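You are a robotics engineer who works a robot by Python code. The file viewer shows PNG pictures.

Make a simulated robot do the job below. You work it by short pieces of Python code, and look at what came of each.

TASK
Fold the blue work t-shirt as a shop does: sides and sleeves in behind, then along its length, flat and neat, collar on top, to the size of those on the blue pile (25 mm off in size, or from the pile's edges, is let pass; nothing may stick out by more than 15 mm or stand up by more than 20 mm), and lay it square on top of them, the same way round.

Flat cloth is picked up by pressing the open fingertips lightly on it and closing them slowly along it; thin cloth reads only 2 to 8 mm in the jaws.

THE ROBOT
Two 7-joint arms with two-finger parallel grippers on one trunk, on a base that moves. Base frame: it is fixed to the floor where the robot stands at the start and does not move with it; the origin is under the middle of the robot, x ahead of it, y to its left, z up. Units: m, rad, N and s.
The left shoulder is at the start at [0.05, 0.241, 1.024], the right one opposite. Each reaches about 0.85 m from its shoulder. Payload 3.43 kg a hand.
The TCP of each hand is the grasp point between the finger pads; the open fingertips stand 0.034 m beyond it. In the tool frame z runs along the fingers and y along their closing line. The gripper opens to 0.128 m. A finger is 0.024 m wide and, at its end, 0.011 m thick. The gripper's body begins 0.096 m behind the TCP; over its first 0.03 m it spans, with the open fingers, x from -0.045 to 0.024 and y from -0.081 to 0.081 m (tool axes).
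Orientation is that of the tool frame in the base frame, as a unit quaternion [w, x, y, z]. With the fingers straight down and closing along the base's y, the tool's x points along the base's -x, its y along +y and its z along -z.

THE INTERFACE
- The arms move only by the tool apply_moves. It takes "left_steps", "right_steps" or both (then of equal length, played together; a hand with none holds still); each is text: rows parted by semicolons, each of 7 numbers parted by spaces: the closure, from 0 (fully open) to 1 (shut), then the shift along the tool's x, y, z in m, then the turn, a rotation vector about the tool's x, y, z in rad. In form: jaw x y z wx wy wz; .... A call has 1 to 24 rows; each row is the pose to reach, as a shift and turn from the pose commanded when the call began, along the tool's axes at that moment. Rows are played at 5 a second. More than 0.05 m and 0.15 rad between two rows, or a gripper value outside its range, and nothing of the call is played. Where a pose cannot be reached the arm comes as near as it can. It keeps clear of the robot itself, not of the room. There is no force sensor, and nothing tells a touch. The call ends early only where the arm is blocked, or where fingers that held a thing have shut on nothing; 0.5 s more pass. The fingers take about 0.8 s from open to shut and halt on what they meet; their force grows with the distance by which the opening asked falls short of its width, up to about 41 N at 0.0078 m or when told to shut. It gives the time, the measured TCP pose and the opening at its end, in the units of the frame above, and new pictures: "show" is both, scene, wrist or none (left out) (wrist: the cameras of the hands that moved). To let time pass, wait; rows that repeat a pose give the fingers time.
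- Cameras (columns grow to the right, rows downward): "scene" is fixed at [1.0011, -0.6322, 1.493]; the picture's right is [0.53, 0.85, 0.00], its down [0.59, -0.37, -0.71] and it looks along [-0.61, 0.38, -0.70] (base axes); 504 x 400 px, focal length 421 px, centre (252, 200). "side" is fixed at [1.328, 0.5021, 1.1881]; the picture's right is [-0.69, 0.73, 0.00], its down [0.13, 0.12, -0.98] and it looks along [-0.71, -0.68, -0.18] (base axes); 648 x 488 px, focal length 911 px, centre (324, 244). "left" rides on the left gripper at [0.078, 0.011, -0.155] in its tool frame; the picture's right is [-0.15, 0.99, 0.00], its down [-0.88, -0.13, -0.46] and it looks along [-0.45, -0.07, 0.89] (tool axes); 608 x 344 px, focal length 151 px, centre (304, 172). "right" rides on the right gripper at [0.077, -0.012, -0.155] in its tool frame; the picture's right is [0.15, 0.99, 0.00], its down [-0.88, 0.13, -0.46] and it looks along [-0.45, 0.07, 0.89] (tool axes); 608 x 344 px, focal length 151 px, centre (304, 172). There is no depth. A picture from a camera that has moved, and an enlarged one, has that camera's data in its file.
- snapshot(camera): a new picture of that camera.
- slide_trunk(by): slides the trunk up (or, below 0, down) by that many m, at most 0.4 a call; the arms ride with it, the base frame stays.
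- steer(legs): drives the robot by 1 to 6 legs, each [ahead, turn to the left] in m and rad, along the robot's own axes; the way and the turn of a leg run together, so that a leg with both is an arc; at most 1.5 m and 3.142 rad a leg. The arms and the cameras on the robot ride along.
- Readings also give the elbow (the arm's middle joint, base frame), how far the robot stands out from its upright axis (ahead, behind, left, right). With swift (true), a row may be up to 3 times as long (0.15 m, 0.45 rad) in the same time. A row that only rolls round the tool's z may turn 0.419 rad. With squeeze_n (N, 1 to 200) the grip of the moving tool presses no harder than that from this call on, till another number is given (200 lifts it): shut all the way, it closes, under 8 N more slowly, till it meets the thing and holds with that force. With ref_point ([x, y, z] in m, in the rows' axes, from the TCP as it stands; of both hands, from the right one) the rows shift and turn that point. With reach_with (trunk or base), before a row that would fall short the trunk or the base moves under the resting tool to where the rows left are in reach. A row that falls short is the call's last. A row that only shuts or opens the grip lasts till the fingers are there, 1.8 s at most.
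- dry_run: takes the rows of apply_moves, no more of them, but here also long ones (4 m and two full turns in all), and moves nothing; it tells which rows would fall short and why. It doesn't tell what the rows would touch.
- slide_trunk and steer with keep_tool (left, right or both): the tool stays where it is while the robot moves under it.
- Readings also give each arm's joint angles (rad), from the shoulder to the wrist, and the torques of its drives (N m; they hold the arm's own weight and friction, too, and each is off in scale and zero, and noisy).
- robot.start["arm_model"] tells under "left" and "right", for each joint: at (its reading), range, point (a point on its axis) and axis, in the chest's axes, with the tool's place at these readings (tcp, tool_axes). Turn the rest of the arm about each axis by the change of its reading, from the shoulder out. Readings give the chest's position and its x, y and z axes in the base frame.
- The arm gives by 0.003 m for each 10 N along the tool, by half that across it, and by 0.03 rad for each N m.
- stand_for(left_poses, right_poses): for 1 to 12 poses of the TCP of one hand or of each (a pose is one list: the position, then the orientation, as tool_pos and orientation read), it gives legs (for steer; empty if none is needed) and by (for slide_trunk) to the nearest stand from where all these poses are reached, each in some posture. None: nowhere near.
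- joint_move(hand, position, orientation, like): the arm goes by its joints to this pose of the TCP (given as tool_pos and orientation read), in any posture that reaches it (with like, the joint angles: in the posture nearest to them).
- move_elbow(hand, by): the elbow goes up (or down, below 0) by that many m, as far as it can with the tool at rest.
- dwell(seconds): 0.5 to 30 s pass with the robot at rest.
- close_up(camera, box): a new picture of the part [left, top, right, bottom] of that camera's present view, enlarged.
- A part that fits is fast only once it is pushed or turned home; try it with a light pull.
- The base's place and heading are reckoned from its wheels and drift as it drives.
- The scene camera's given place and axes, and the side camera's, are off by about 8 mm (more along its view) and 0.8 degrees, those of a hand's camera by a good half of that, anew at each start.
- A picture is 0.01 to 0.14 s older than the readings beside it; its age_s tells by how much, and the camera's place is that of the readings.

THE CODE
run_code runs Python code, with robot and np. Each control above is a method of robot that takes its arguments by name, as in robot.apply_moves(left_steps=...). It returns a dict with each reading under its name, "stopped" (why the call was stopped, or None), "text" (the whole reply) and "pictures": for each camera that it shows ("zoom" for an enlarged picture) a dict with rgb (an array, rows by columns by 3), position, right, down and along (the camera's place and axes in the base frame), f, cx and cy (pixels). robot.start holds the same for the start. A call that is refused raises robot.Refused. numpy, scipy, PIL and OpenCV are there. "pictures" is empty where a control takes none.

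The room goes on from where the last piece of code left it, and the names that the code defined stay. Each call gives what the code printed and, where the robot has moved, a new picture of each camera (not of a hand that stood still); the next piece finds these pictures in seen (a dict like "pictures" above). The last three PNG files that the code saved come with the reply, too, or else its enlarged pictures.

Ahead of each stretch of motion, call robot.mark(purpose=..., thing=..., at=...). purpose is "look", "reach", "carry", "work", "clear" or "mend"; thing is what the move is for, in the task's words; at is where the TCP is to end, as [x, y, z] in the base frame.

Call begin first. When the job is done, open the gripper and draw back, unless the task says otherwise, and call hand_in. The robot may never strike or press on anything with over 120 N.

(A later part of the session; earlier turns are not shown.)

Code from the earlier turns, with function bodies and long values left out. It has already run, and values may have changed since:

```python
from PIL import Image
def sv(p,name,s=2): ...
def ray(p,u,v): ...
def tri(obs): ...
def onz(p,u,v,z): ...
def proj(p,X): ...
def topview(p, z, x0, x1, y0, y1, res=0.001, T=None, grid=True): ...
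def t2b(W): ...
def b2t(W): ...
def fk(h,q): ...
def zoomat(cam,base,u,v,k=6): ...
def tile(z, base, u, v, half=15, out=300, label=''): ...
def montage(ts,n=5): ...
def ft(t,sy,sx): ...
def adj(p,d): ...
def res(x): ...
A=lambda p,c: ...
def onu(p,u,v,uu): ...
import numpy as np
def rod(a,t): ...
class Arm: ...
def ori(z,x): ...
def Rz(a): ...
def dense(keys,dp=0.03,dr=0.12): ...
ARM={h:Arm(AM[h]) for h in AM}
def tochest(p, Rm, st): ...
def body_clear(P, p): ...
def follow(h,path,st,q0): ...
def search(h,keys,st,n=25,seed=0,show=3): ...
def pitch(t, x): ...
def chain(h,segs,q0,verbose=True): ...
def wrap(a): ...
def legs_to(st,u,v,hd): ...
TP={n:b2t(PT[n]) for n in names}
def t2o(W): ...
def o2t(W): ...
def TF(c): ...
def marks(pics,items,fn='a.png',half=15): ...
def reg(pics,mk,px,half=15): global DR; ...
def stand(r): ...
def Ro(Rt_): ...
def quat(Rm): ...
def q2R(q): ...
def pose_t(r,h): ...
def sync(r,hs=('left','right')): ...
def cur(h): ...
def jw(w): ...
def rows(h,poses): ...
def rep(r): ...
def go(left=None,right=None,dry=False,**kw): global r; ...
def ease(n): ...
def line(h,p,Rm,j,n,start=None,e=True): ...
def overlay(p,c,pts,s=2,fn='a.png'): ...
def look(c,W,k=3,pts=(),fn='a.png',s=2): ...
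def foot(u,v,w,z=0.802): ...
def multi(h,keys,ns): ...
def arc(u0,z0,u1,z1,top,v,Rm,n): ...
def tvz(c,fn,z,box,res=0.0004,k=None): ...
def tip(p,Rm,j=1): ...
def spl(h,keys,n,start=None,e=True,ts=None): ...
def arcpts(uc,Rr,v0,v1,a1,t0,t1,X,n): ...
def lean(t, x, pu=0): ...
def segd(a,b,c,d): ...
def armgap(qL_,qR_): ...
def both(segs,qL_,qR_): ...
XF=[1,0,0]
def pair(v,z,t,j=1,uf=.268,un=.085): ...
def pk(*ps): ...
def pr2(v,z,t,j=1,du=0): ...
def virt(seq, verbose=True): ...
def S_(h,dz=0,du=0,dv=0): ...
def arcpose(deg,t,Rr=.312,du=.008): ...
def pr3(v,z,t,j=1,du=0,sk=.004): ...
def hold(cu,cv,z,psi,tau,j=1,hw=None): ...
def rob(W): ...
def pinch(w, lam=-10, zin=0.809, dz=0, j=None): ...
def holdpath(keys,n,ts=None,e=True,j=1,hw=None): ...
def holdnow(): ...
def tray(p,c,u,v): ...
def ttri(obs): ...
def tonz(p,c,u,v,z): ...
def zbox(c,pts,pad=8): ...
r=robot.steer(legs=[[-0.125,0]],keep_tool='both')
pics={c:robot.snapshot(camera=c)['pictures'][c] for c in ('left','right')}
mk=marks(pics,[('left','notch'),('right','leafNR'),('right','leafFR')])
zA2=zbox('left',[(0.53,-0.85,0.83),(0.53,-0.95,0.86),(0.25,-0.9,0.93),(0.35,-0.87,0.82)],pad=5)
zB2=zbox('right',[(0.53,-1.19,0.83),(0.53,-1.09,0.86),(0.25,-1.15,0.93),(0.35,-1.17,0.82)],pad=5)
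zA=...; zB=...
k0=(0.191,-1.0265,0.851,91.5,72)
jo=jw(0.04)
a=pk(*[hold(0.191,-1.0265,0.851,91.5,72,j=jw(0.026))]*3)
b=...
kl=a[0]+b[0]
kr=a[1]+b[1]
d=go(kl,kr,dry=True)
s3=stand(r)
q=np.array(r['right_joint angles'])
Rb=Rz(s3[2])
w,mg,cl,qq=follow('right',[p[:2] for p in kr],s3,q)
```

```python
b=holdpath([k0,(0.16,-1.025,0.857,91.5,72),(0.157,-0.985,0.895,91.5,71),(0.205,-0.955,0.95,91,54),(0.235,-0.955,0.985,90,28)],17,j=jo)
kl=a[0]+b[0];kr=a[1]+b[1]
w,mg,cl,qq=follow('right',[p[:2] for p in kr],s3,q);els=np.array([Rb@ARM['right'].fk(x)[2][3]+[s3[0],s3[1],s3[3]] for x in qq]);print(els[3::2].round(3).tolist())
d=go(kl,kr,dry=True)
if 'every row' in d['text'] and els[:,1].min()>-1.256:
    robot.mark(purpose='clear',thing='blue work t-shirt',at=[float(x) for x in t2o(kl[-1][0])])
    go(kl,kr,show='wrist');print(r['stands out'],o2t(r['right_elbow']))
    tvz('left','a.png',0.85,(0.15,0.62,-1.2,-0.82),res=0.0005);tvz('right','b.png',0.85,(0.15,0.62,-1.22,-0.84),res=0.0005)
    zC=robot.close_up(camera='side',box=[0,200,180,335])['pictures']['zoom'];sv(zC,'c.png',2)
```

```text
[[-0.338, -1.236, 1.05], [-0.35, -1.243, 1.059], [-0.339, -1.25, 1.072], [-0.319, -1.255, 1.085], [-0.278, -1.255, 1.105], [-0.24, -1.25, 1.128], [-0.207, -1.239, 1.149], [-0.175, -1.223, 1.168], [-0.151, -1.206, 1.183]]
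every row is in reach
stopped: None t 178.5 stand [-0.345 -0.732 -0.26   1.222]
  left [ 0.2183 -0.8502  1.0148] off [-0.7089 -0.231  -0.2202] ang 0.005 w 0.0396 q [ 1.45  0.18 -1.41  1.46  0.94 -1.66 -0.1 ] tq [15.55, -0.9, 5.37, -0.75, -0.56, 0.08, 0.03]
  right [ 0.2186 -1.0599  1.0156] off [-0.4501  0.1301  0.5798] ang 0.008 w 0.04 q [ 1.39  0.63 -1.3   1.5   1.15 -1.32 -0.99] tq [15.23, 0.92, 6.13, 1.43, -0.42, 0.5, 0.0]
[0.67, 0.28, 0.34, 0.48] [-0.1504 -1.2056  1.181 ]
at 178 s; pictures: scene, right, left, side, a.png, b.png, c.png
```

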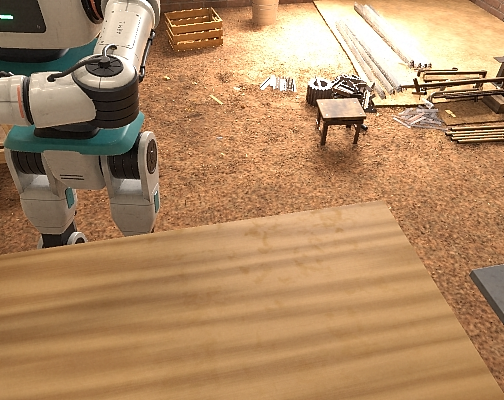

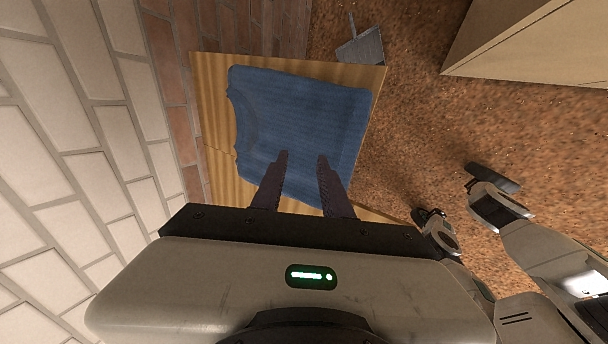

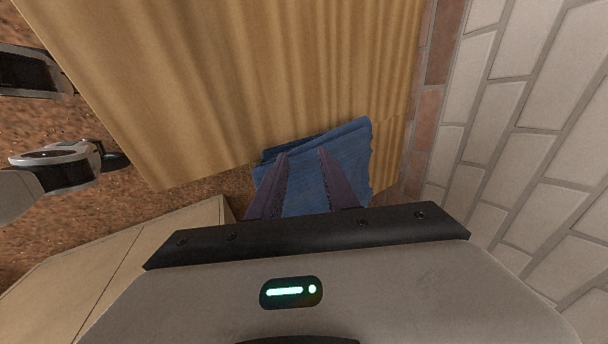

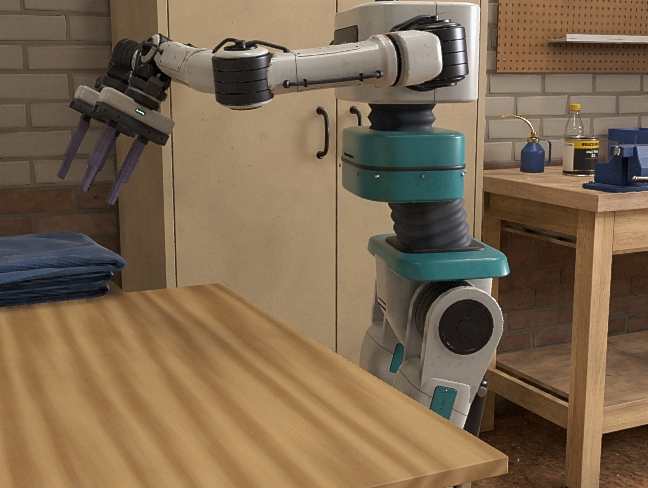

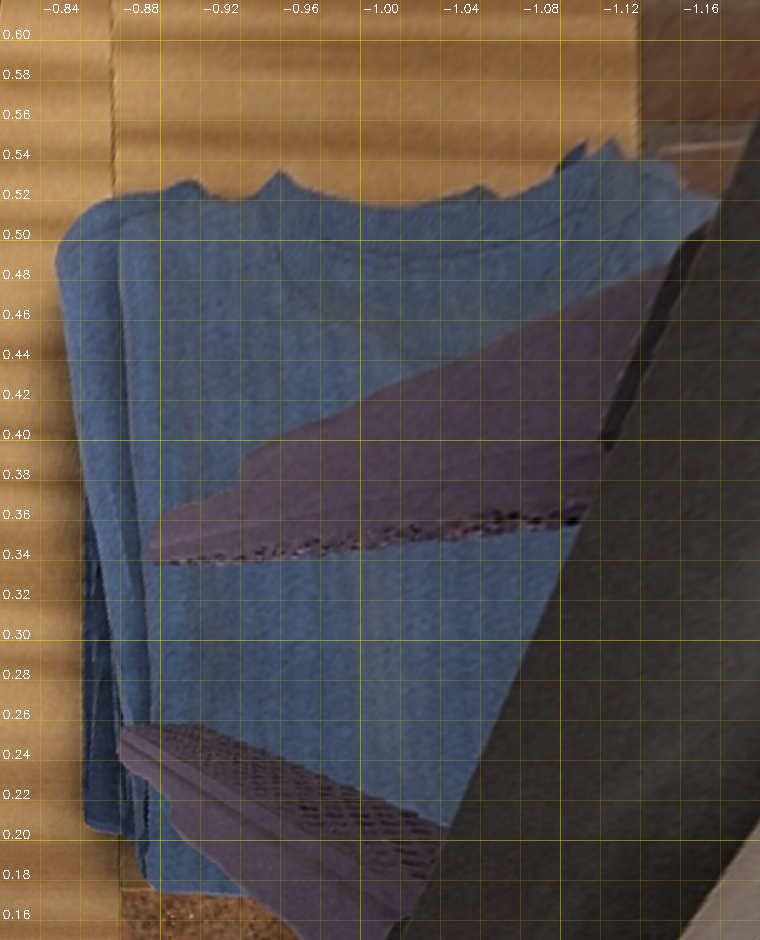

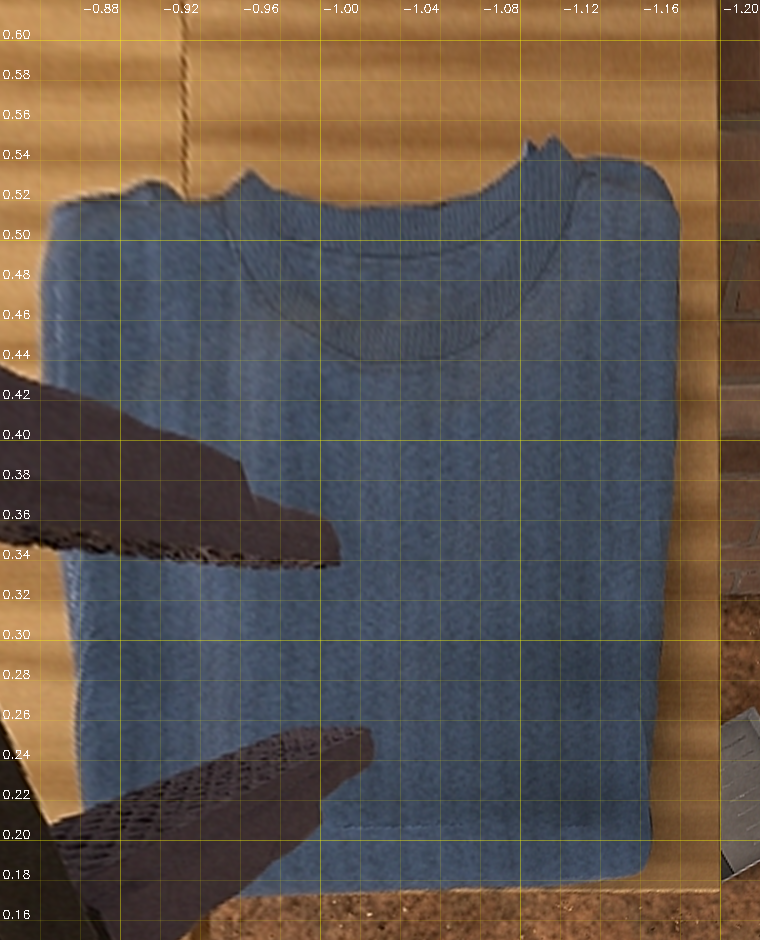

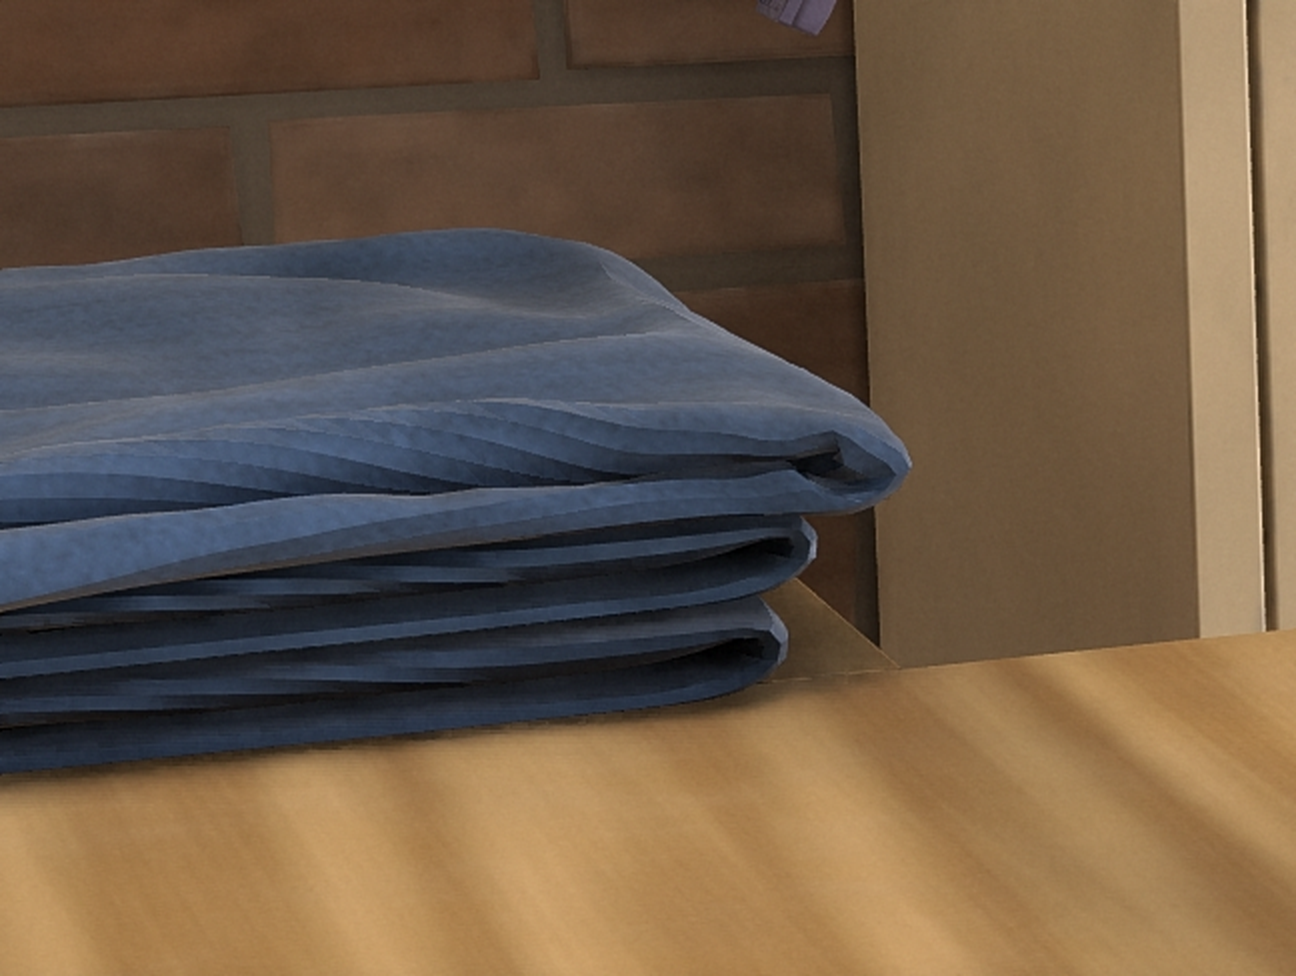

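```python
robot.mark(purpose='mend',thing='blue work t-shirt, flared side folds',at=[float(x) for x in t2o([0.45,-0.912,1.015])])
r=robot.steer(legs=[[0.24,0]]);sync(r);rep(r);print(r['text'][:100],r['stands out'],o2t(r['right_elbow']))
pics={c:robot.snapshot(camera=c)['pictures'][c] for c in ('left','right')}
for c in pics:
    for n in ('TL','TR','notch','leafNR','leafFR'): print(c,n,proj(A(pics[c],c),t2o(TP[n])).round(0))
mk=marks(pics,[('left','TR'),('left','notch'),('right','leafNR'),('right','leafFR'),('right','TR')])
```

```text
stopped: stopped in leg 1: the robot was blocked (the scanner: something stands in the base's way); the commanded pose is now the measured one t 184.4 stand [-0.153 -0.783 -0.259  1.222]
  left [ 0.4106 -0.9004  1.015 ] off [0. 0. 0.] ang 0.000 w 0.0396 q [ 1.45  0.18 -1.4   1.46  0.95 -1.66 -0.11] tq [15.82, -0.81, 5.01, -0.64, -0.5, 0.0, -0.03]
  right [ 0.4102 -1.1102  1.0153] off [0. 0. 0.] ang 0.000 w 0.04 q [ 1.39  0.63 -1.3   1.5   1.14 -1.32 -0.98] tq [15.66, 0.83, 6.53, 0.93, -0.34, 0.43, 0.0]
time: 184.4
left_tool_pos: [0.6096, -0.9723, 1.015]
left_orientation: [0.199, 0.8, 0.549, 0.137]
lef [0.67, 0.28, 0.34, 0.48] [ 0.04   -1.2557  1.18  ]
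left TL [737. 709.]
left TR [-47. 217.]
left notch [130. 172.]
left leafNR [208. 275.]
left leafFR [369. 190.]
right TL [364. 392.]
right TR [511. 293.]
right notch [412. 248.]
right leafNR [508. 115.]
right leafFR [233.  75.]
at 184 s; pictures: scene, right, left, side, a.png
```

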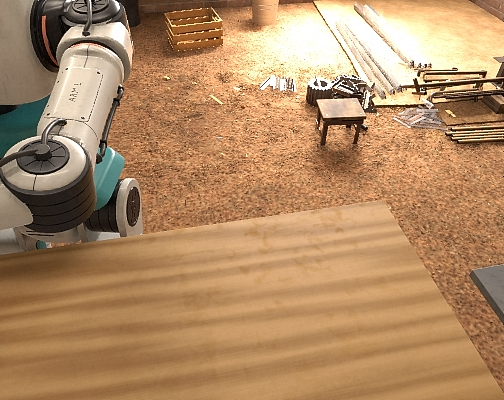

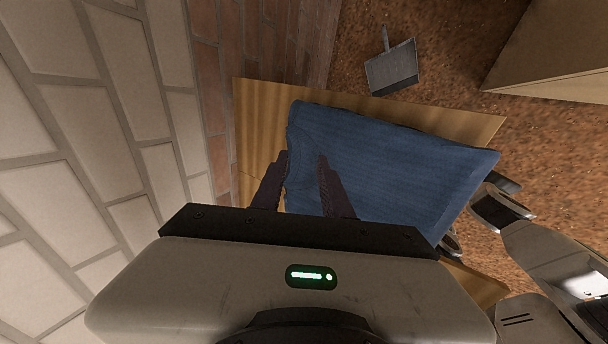

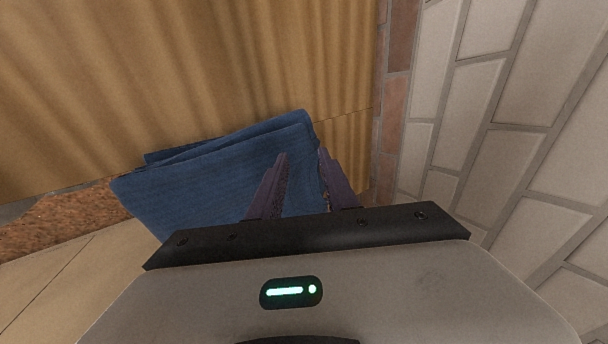

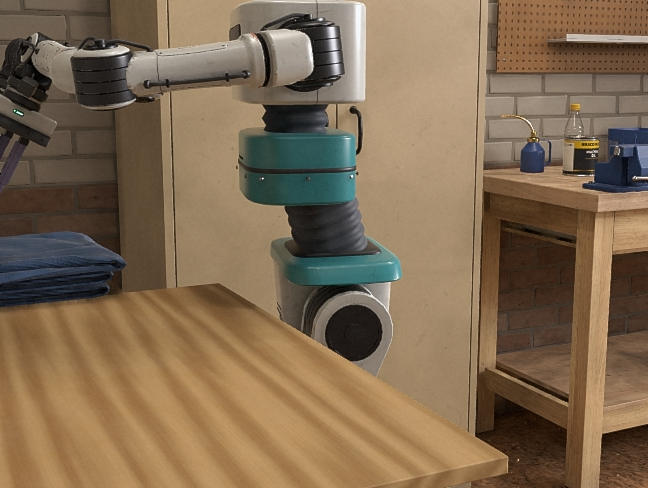

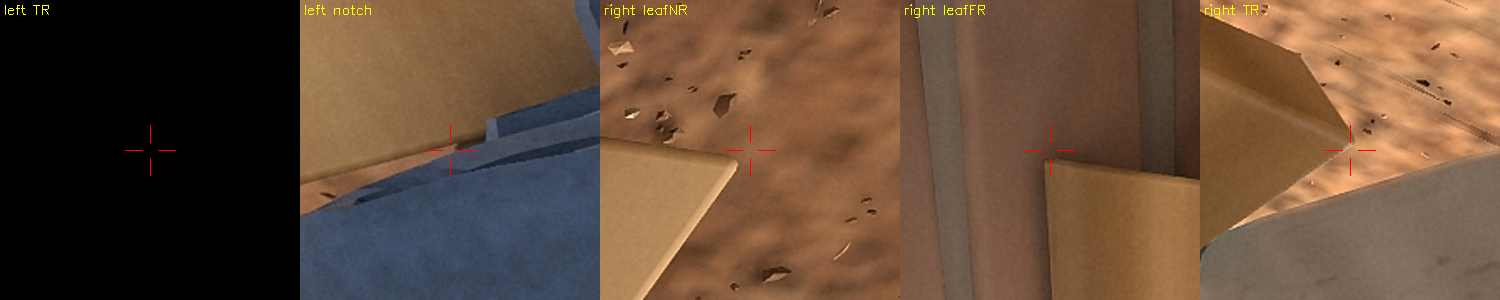

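```python
reg(pics,mk,[None,(453,143),(739,160),(1045,157),(1355,144)]);print(np.round(stand(r),4))
zA=tvz('left','a.png',0.84,(0.38,0.60,-1.12,-0.83),res=0.0003);zB=tvz('right','b.png',0.84,(0.38,0.60,-1.21,-0.92),res=0.0003)
sv(zA,'c.png',2)
```

```text
drift [ 0.0023 -0.0086 -0.0179] res [-0.4  0.4 -0.1 -0.7  0.3  0.2 -0.7  0.6]
[-0.1533 -0.7822 -0.2619  1.2216]
at 184 s; pictures: a.png, b.png, c.png
```

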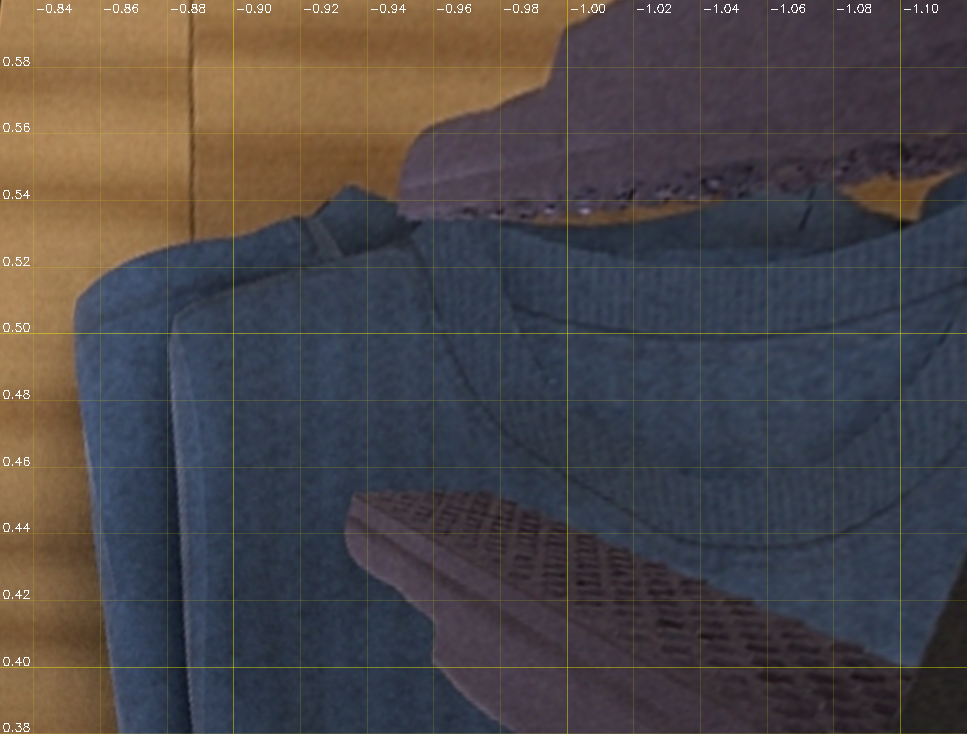

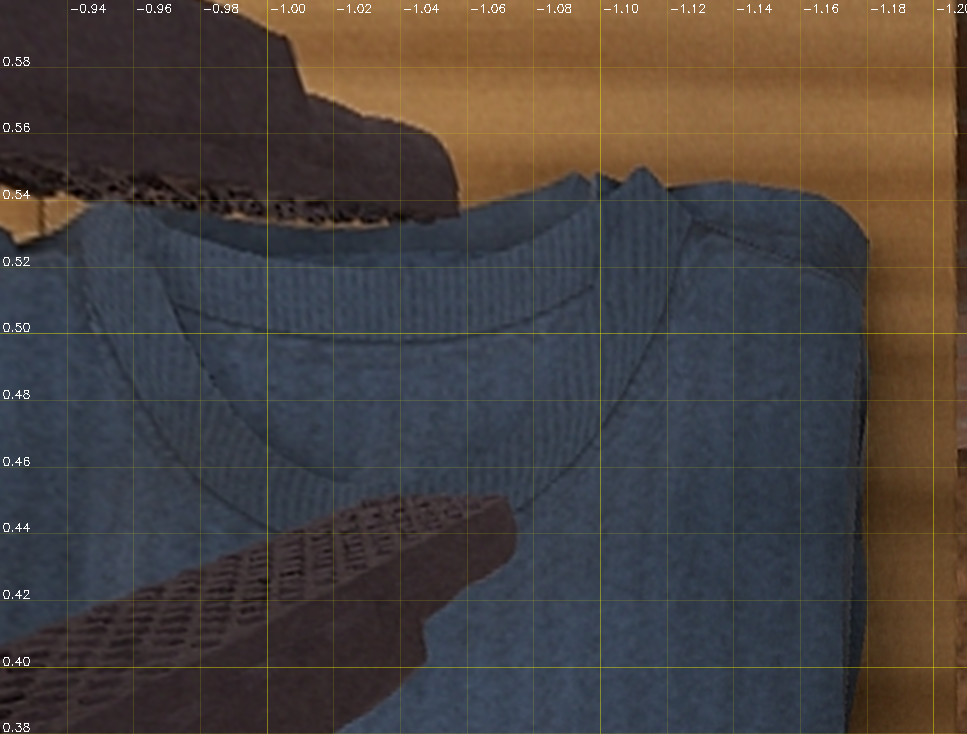

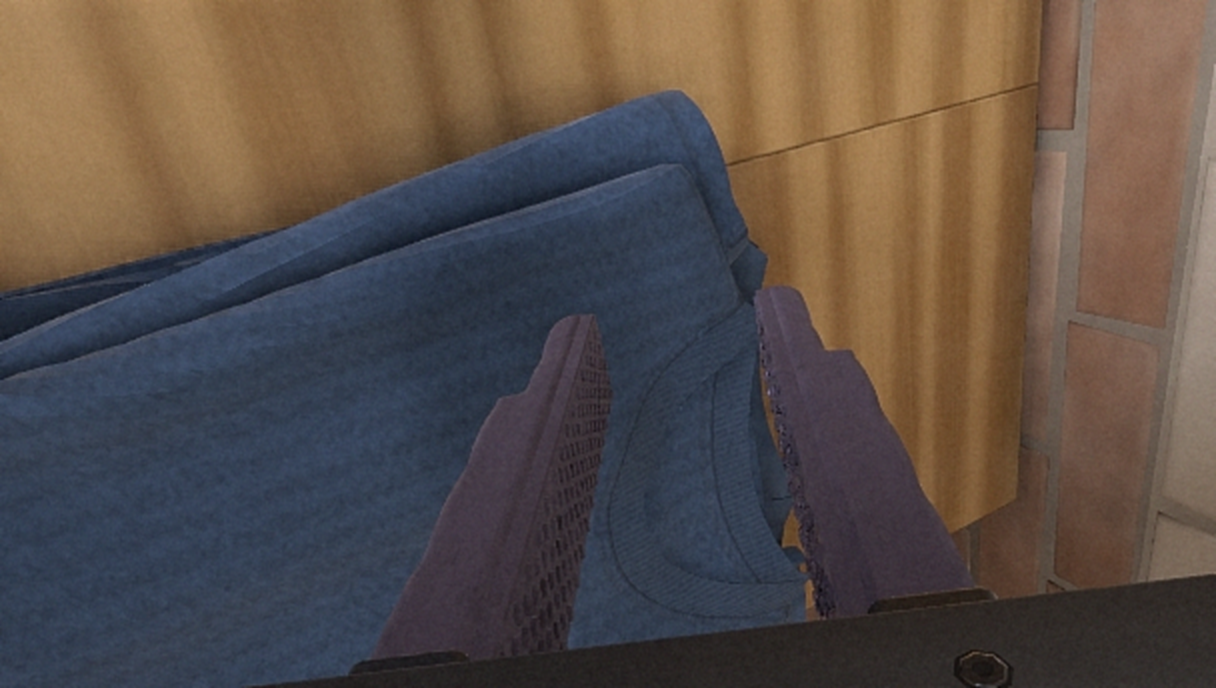

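```python
def enh(p,fn,g=1.9,s=2):
    im=np.clip((p['rgb']/255.)**0.9*g,0,1);Image.fromarray((im*255).astype(np.uint8)).resize((p['rgb'].shape[1]*s,p['rgb'].shape[0]*s),Image.LANCZOS).save(fn)
def zb(c,pts,pad=3):
    b=robot.snapshot(camera=c)['pictures'][c]
    uv=proj(A(b,c),TF(c)(np.array(pts)));H,W=b['rgb'].shape[:2];lo=np.clip(uv.min(0)-pad,0,[W-8,H-8]);hi=np.clip(uv.max(0)+pad,8,[W,H])
    return robot.close_up(camera=c,box=[float(lo[0]),float(lo[1]),float(hi[0]),float(hi[1])])['pictures']['zoom']
z1=zb('left',[(0.47,-0.845,0.84),(0.56,-0.845,0.84),(0.47,-0.99,0.84),(0.56,-0.99,0.84)]);enh(z1,'a.png')
z2=zb('right',[(0.47,-1.19,0.84),(0.56,-1.19,0.84),(0.47,-1.06,0.84),(0.56,-1.06,0.84)]);enh(z2,'b.png',2.3)
z3_=zb('left',[(0.47,-1.19,0.84),(0.56,-1.19,0.84),(0.47,-1.0,0.84),(0.56,-1.0,0.84)]);enh(z3_,'c.png',2.3)
```

```text
at 184 s; pictures: a.png, b.png, c.png
```

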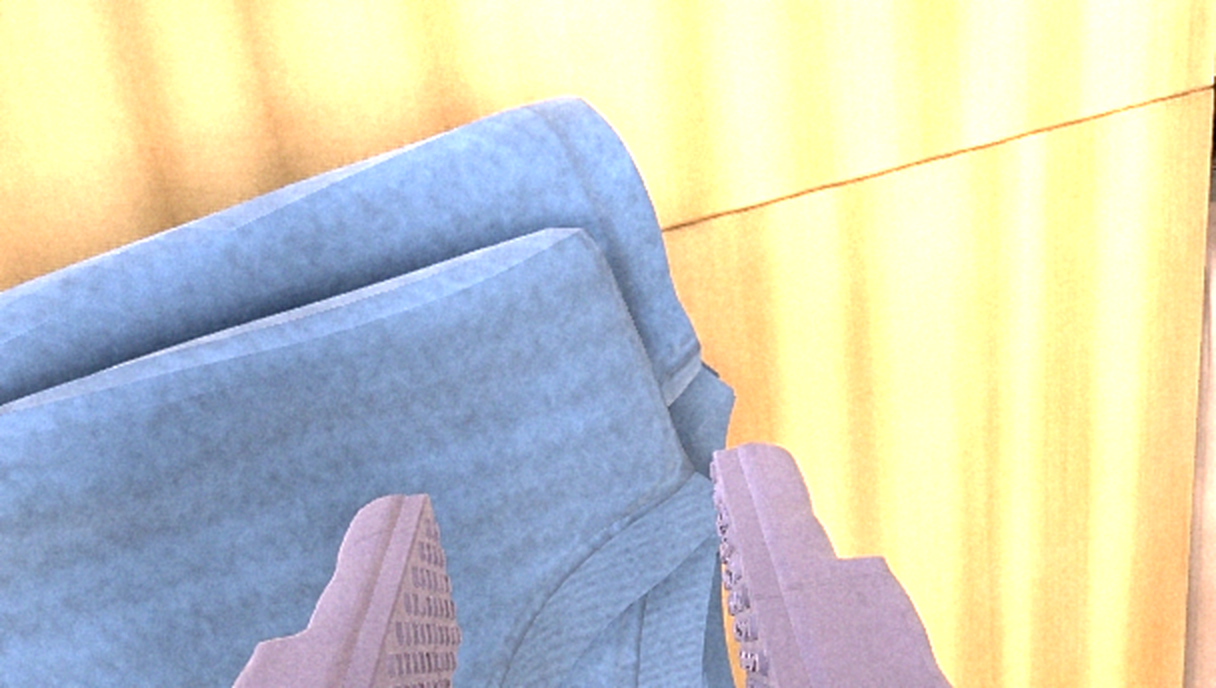

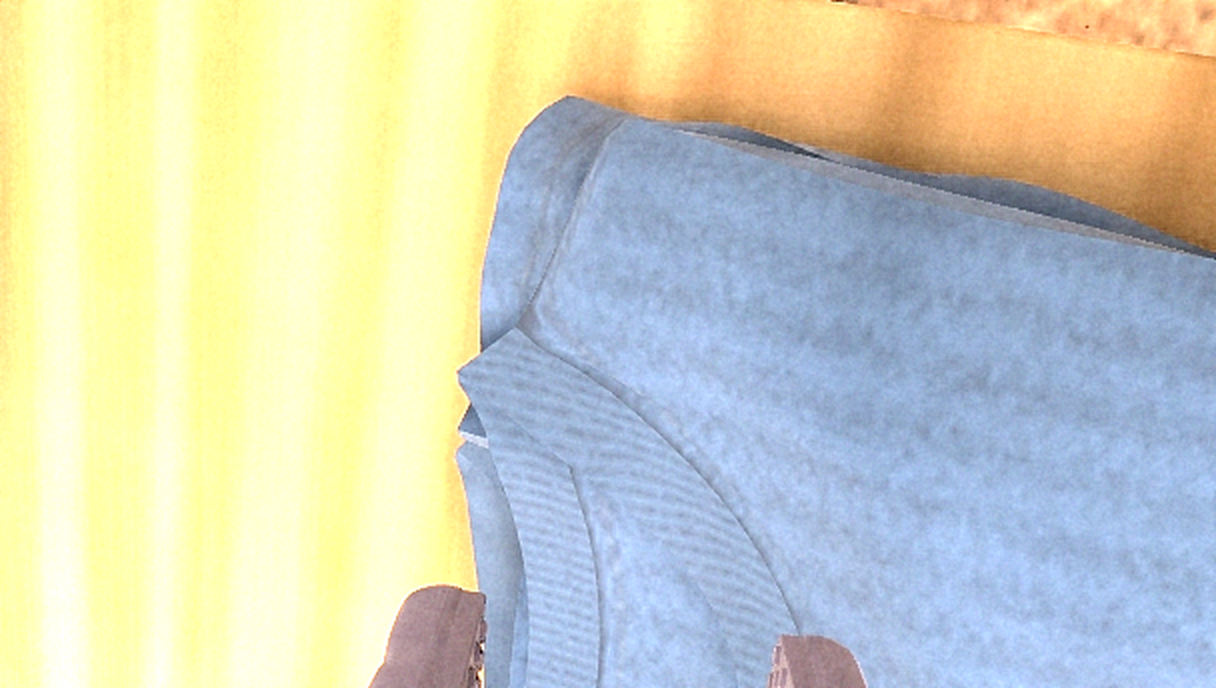

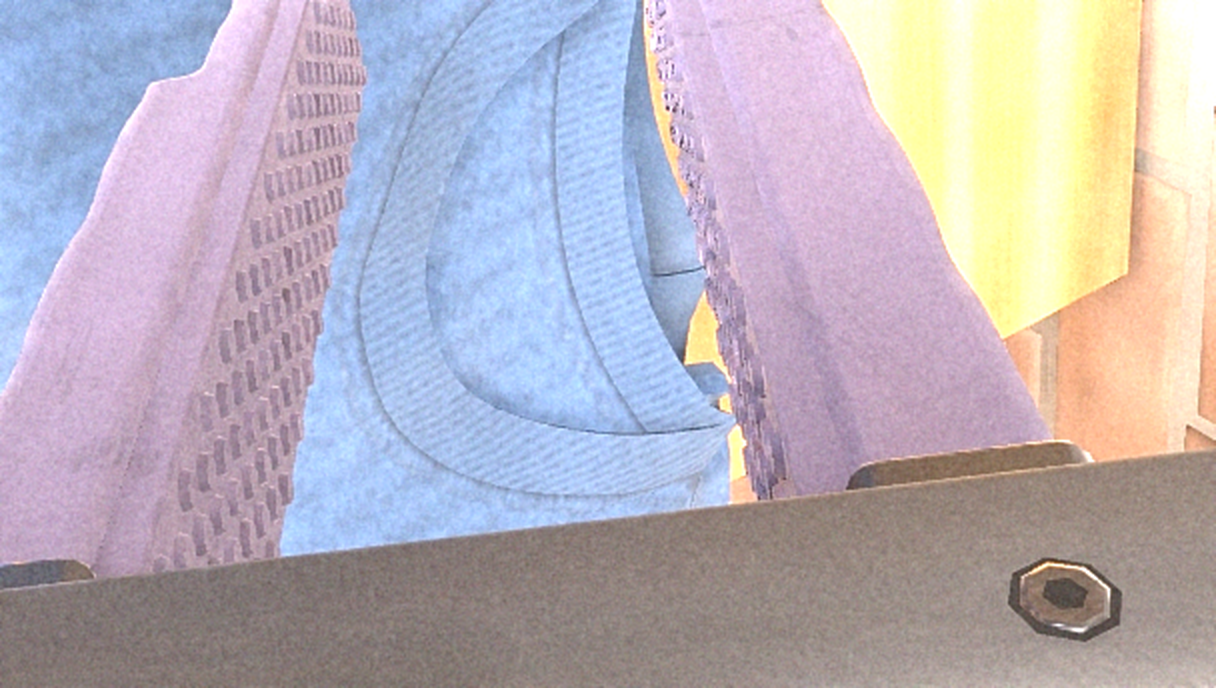

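```python
z4=zb('right',[(0.47,-1.12,0.84),(0.56,-1.12,0.84),(0.47,-0.9,0.84),(0.56,-0.9,0.84)]);enh(z4,'a.png',2.3)
z5=zb('right',[(0.16,-1.19,0.85),(0.16,-0.88,0.85),(0.3,-1.19,0.85)]);enh(z5,'b.png',1.8)
z6=zb('left',[(0.16,-0.86,0.85),(0.16,-1.05,0.85),(0.4,-0.85,0.85)]);enh(z6,'c.png',1.6)
print('neckR',ttri([(z2,'right',458,373),(z3_,'left',737,420)]),'ribR',ttri([(z2,'right',570,466),(z3_,'left',645,432)]),'flapR',ttri([(z2,'right',459,431),(z3_,'left',712,365)]))
print('pile cR',ttri([(z2,'right',456,455),(z3_,'left',712,268)]))
```

```text
neckR (array([ 0.5387, -1.1174,  0.858 ]), [0.0003, 0.0003]) ribR (array([ 0.5052, -1.1036,  0.8596]), [0.0011, 0.0011]) flapR (array([ 0.5395, -1.1018,  0.8498]), [0.0018, 0.0018])
pile cR (array([ 0.5575, -1.0877,  0.8243]), [0.0005, 0.0005])
at 184 s; pictures: a.png, b.png, c.png
```

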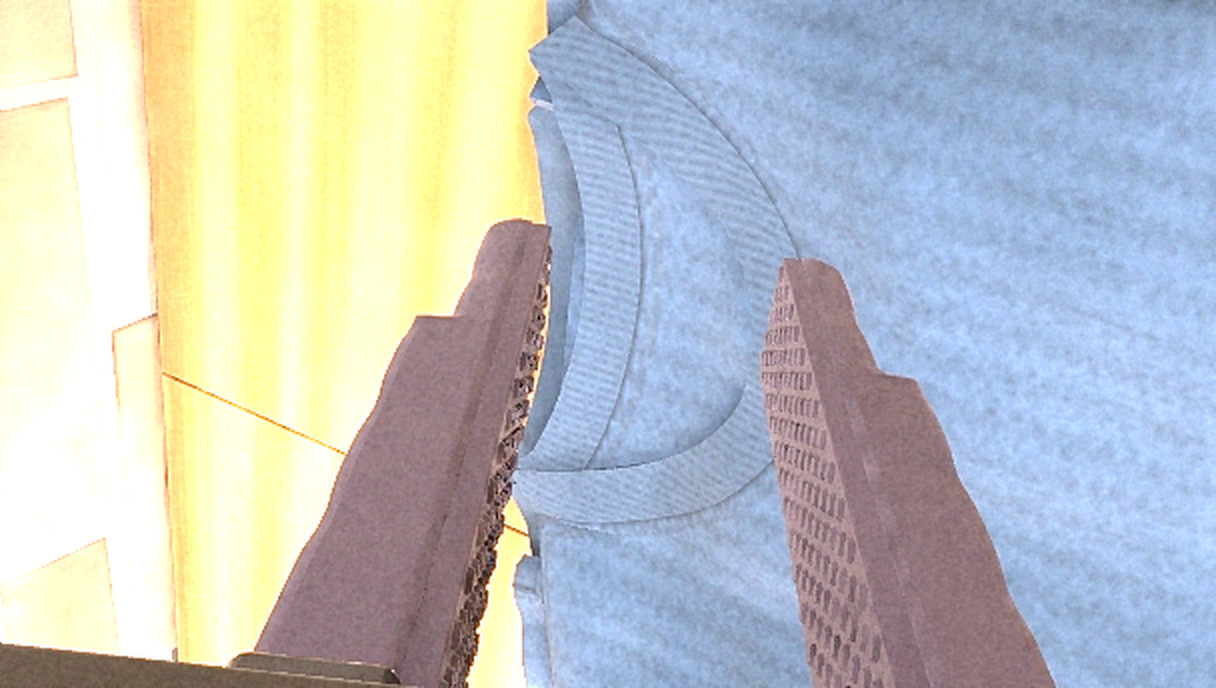

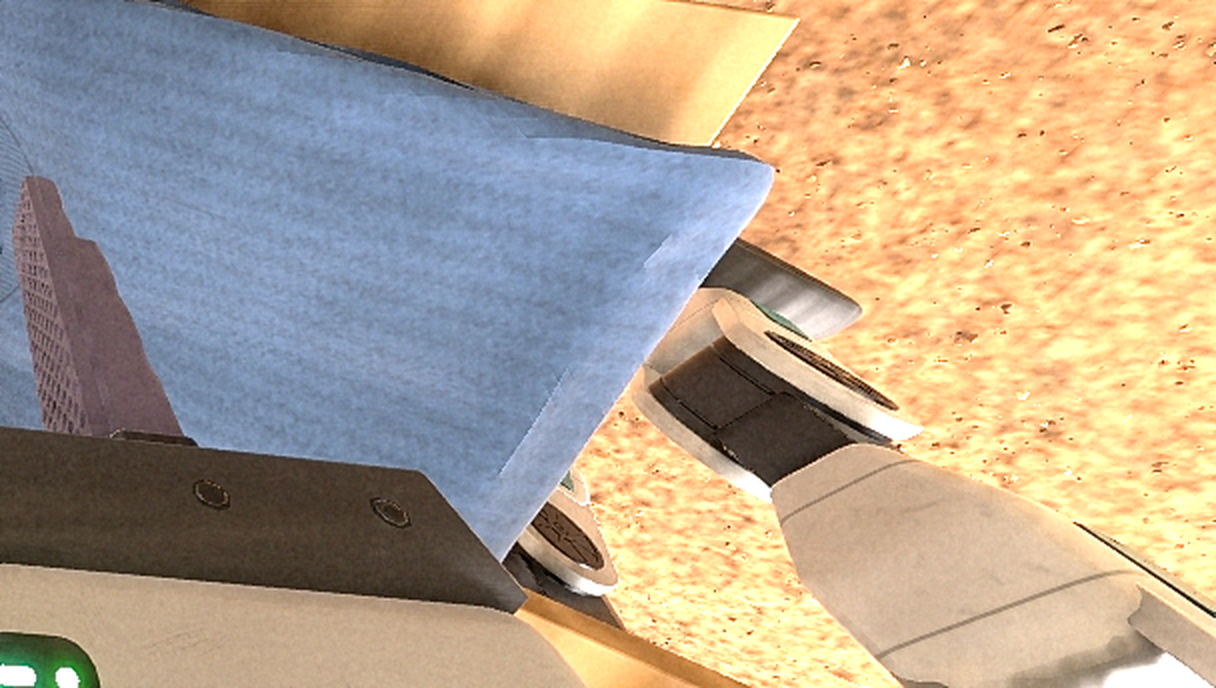

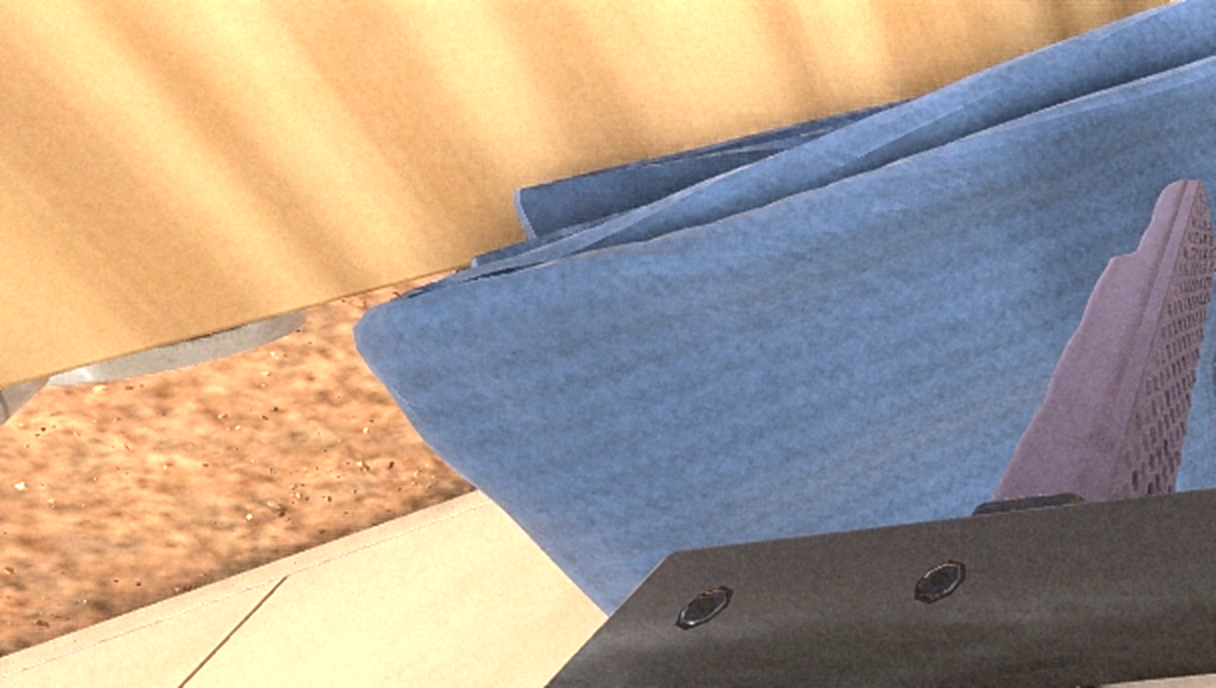

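```python
print('flapL corner',ttri([(z1,'left',701,360),(z4,'right',521,560)]))
print('flapL edge at shoulder',ttri([(z1,'left',668,400),(z4,'right',541,562)]))
print('ribL',ttri([(z1,'left',646,593),(z4,'right',586,468)]),'seam/neck L',ttri([(z1,'left',694,472),(z4,'right',526,516)]))
print('rib front low',ttri([(z3_,'left',361,310),(z4,'right',806,345)]))
for z in (0.835,0.845,0.855,0.865):
    print(z,'hem apex',tonz(z1,'left',572,98,z)[:2],'hem edge',[tonz(z1,'left',*p,z)[:2].round(3).tolist() for p in [(600,115),(640,170),(663,230),(680,300),(701,355)]],'shoulder',[tonz(z1,'left',*p,z)[:2].round(3).tolist() for p in [(560,229),(590,235),(630,310),(668,402),(694,472)]])
for z in (0.85,0.86):
    print(z,'fold L',[tonz(z6,'left',*p,z)[:2].round(3).tolist() for p in [(356,335),(420,440),(540,545),(610,612)]],'fold R',[tonz(z5,'right',*p,z)[:2].round(3).tolist() for p in [(773,175),(700,285),(600,425),(505,558)]])
    print('  left collar edge',[tonz(z6,'left',*p,z+.01)[:2].round(3).tolist() for p in [(400,298),(650,243),(850,175),(1050,105),(1210,57)]],'hem edge',[tonz(z6,'left',*p,z-.01)[:2].round(3).tolist() for p in [(530,250),(700,183),(900,103),(1100,27)]])
    print('  right edge',[tonz(z5,'right',*p,z+.01)[:2].round(3).tolist() for p in [(750,157),(600,130),(420,72),(200,12)]],[tonz(z2,'right',*p,z+.01)[:2].round(3).tolist() for p in [(1200,252),(900,180),(630,118)]],'hem',[tonz(z2,'right',*p,z-.01)[:2].round(3).tolist() for p in [(1020,182),(720,123),(570,97),(515,145),(482,280)]])
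print('pile NL top',tonz(z6,'left',472,262,0.828),'low',tonz(z6,'left',517,190,0.808))
```

```text
flapL corner (array([ 0.5318, -0.9219,  0.8428]), [0.0014, 0.0014])
flapL edge at shoulder (array([ 0.5195, -0.9287,  0.8465]), [0.0004, 0.0004])
ribL (array([ 0.5042, -0.9784,  0.8491]), [0.0, 0.0]) seam/neck L (array([ 0.5245, -0.9491,  0.85  ]), [0.0012, 0.0012])
rib front low (array([ 0.4397, -1.0443,  0.8335]), [0.0001, 0.0001])
0.835 hem apex [ 0.5106 -0.8531] hem edge [[0.518, -0.858], [0.527, -0.873], [0.531, -0.889], [0.534, -0.907], [0.538, -0.923]] shoulder [[0.502, -0.882], [0.51, -0.885], [0.518, -0.906], [0.526, -0.933], [0.532, -0.955]]
0.845 hem apex [ 0.5055 -0.8523] hem edge [[0.512, -0.857], [0.521, -0.871], [0.526, -0.887], [0.528, -0.905], [0.532, -0.92]] shoulder [[0.497, -0.88], [0.505, -0.884], [0.513, -0.904], [0.521, -0.93], [0.526, -0.951]]
0.855 hem apex [ 0.5004 -0.8515] hem edge [[0.507, -0.856], [0.516, -0.87], [0.52, -0.885], [0.522, -0.902], [0.526, -0.917]] shoulder [[0.492, -0.879], [0.5, -0.882], [0.508, -0.901], [0.515, -0.926], [0.52, -0.947]]
0.865 hem apex [ 0.4953 -0.8506] hem edge [[0.502, -0.855], [0.51, -0.868], [0.514, -0.883], [0.516, -0.9], [0.52, -0.914]] shoulder [[0.488, -0.877], [0.495, -0.88], [0.502, -0.899], [0.51, -0.923], [0.514, -0.943]]
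0.85 fold L [[0.175, -0.9], [0.17, -0.938], [0.176, -0.99], [0.179, -1.028]] fold R [[0.183, -1.159], [0.179, -1.116], [0.176, -1.048], [0.172, -0.966]]
  left collar edge [[0.195, -0.89], [0.255, -0.894], [0.318, -0.888], [0.392, -0.882], [0.461, -0.879]] hem edge [[0.219, -0.89], [0.271, -0.882], [0.341, -0.871], [0.423, -0.86]]
  right edge [[0.196, -1.164], [0.236, -1.162], [0.295, -1.169], [0.382, -1.175]] [[0.38, -1.175], [0.439, -1.177], [0.5, -1.179]] hem [[0.421, -1.18], [0.489, -1.181], [0.527, -1.18], [0.54, -1.168], [0.546, -1.137]]
0.86 fold L [[0.181, -0.897], [0.176, -0.934], [0.181, -0.984], [0.184, -1.021]] fold R [[0.188, -1.16], [0.185, -1.118], [0.182, -1.053], [0.178, -0.973]]
  left collar edge [[0.2, -0.888], [0.258, -0.891], [0.319, -0.886], [0.39, -0.88], [0.457, -0.877]] hem edge [[0.223, -0.888], [0.274, -0.88], [0.342, -0.87], [0.421, -0.859]]
  right edge [[0.201, -1.165], [0.239, -1.163], [0.297, -1.17], [0.38, -1.176]] [[0.379, -1.176], [0.436, -1.178], [0.495, -1.18]] hem [[0.418, -1.181], [0.484, -1.181], [0.521, -1.181], [0.534, -1.169], [0.539, -1.138]]
pile NL top [ 0.1992 -0.8916  0.828 ] low [ 0.213  -0.8752  0.808 ]
at 184 s; pictures: none, as the robot has not moved
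```

```python
def edge(P,w,lam,pu,side,x=XF,j=None):
    # P: pinning finger's pad edge; side=+1: the other finger is toward +v, -1: toward -v
    Rm=lean(lam,x,pu);yc=np.array([0,np.cos(np.radians(lam)),-np.sin(np.radians(lam))])
    return tip(np.array(P,float)+side*w/2*yc,Rm,jw(w) if j is None else j)
PA=np.array([0.465,-0.906,0.840]);PB=np.array([0.5186,-0.905,0.839])
A_pre=edge(PA+[0,0,0.05],0.035,4,10,1);A_dn=edge(PA,0.035,4,10,1);A_cl=edge(PA,0.007,3,10,1,j=1)
A_bk=tip([0.432,-0.902,0.866],lean(58,XF,0),1)
B_wait=tip([0.49,-1.10,0.96],lean(0,XF,28),jw(0.04))
B_pre=edge(PB+[0.005,0,0.05],0.04,-5,28,-1);B_dn=edge(PB,0.04,-5,28,-1);B_end=tip([0.515,-0.975,0.848],lean(0,XF,28),1)
s=stand(r)
seq=[(s,A_pre,B_wait),(s,A_dn,B_wait),(s,A_cl,B_wait),(s,A_bk,B_wait),(s,A_bk,B_pre),(s,A_bk,B_dn),(s,A_bk,B_end)]
virt(seq)
qL_,qR_=np.array(r['left_joint angles']),np.array(r['right_joint angles'])
both([(str(i),[a],[b],s) for i,(_,a,b) in enumerate(seq)],qL_,qR_)
```

```text
every row is in reach
0       gap 0.046 | n20 e0.000 mg0.40 cl0.117 [ 1.47  0.15 -1.62  0.97  1.4  -1.32 -2.03] | n20 e0.000 mg0.36 cl0.153 [ 1.52  0.43 -1.55  1.14  1.3  -1.11 -2.64]
1       gap 0.047 | n20 e0.000 mg0.53 cl0.111 [ 1.36  0.12 -1.59  0.9   1.31 -1.26 -2.05] | n20 e0.000 mg0.36 cl0.153 [ 1.56  0.43 -1.63  1.14  1.36 -1.07 -2.63]
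2       gap 0.064 | n20 e0.000 mg0.45 cl0.101 [ 1.35  0.05 -1.56  0.81  1.28 -1.29 -2.08] | n20 e0.000 mg0.37 cl0.153 [ 1.56  0.43 -1.64  1.14  1.36 -1.07 -2.63]
3       gap 0.067 | n20 e0.000 mg0.24 cl0.107 [ 0.82  0.5  -0.9   1.16  1.8  -0.94 -2.76] | n20 e0.000 mg0.37 cl0.153 [ 1.56  0.43 -1.64  1.14  1.36 -1.07 -2.63]
4       gap 0.008 | n20 e0.000 mg0.25 cl0.128 [ 0.72  0.41 -0.67  1.16  1.6  -1.06 -2.74] | n20 e0.000 mg0.39 cl0.095 [ 1.41 -0.01 -1.62  0.79  1.27 -0.97 -2.48]
5       gap 0.002 | n20 e0.000 mg0.26 cl0.126 [ 0.71  0.4  -0.64  1.16  1.58 -1.08 -2.74] | n20 e0.000 mg0.37 cl0.088 [ 1.31 -0.03 -1.62  0.73  1.21 -0.9  -2.5 ]
6       gap 0.006 | n20 e0.000 mg0.26 cl0.126 [ 0.71  0.4  -0.64  1.16  1.58 -1.08 -2.74] | n20 e0.000 mg0.37 cl0.089 [ 1.35  0.06 -1.65  0.83  1.17 -0.95 -2.49]
at 184 s; pictures: scene, side
```

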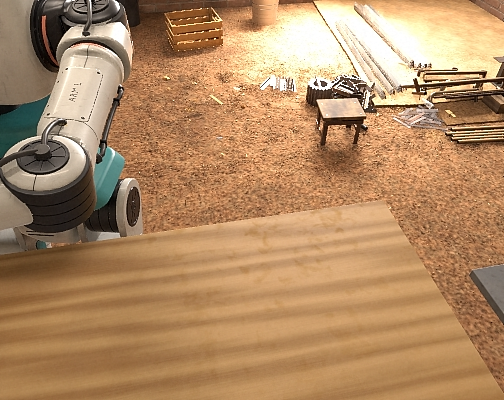

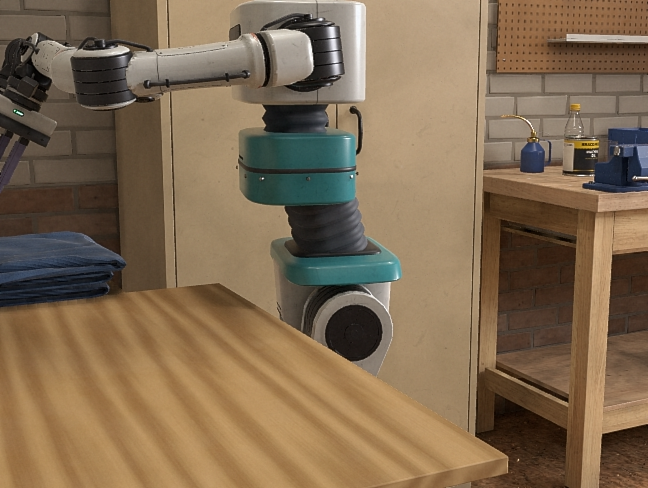

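```python
kl=spl('left',[A_pre,A_dn],19,ts=[0,.76,1]);kr=spl('right',[B_wait,B_wait],19,ts=[0,.85,1])
d=go(kl,kr,dry=True)
if 'every row' in d['text']:
    robot.mark(purpose='mend',thing='blue work t-shirt, left edge of the top half',at=[float(x) for x in t2o(A_dn[0])])
    go(kl,kr,show='wrist')
    zA=zb('left',[(0.42,-0.83,0.84),(0.54,-0.83,0.84),(0.42,-0.95,0.84),(0.54,-0.95,0.84)]);enh(zA,'a.png',1.7)
    zB=zb('right',[(0.44,-0.85,0.84),(0.56,-0.85,0.84),(0.44,-1.0,0.84),(0.56,-1.0,0.84)]);enh(zB,'b.png',2.0)
    zB2=zb('right',[(0.44,-1.2,0.84),(0.56,-1.2,0.84),(0.44,-1.05,0.84),(0.56,-1.05,0.84)]);enh(zB2,'c.png',2.0)
```

```text
every row is in reach
stopped: None t 189.7 stand [-0.155 -0.782 -0.262  1.224]
  left [ 0.4596 -0.8868  0.8836] off [ 0.5441 -0.5767 11.4188] ang 0.014 w 0.0354 q [ 1.34  0.13 -1.52  0.91  1.26 -1.29 -2.06] tq [7.25, -1.01, -0.85, -1.37, 0.1, 0.0, -0.02]
  right [ 0.4745 -1.1     0.9904] off [0.5033 0.0458 0.3798] ang 0.004 w 0.04 q [ 1.46  0.42 -1.46  1.12  1.23 -1.15 -2.66] tq [17.65, 0.14, 5.58, 0.9, -0.33, 0.45, 0.02]
at 190 s; pictures: scene, right, left, side, a.png, b.png, c.png
```

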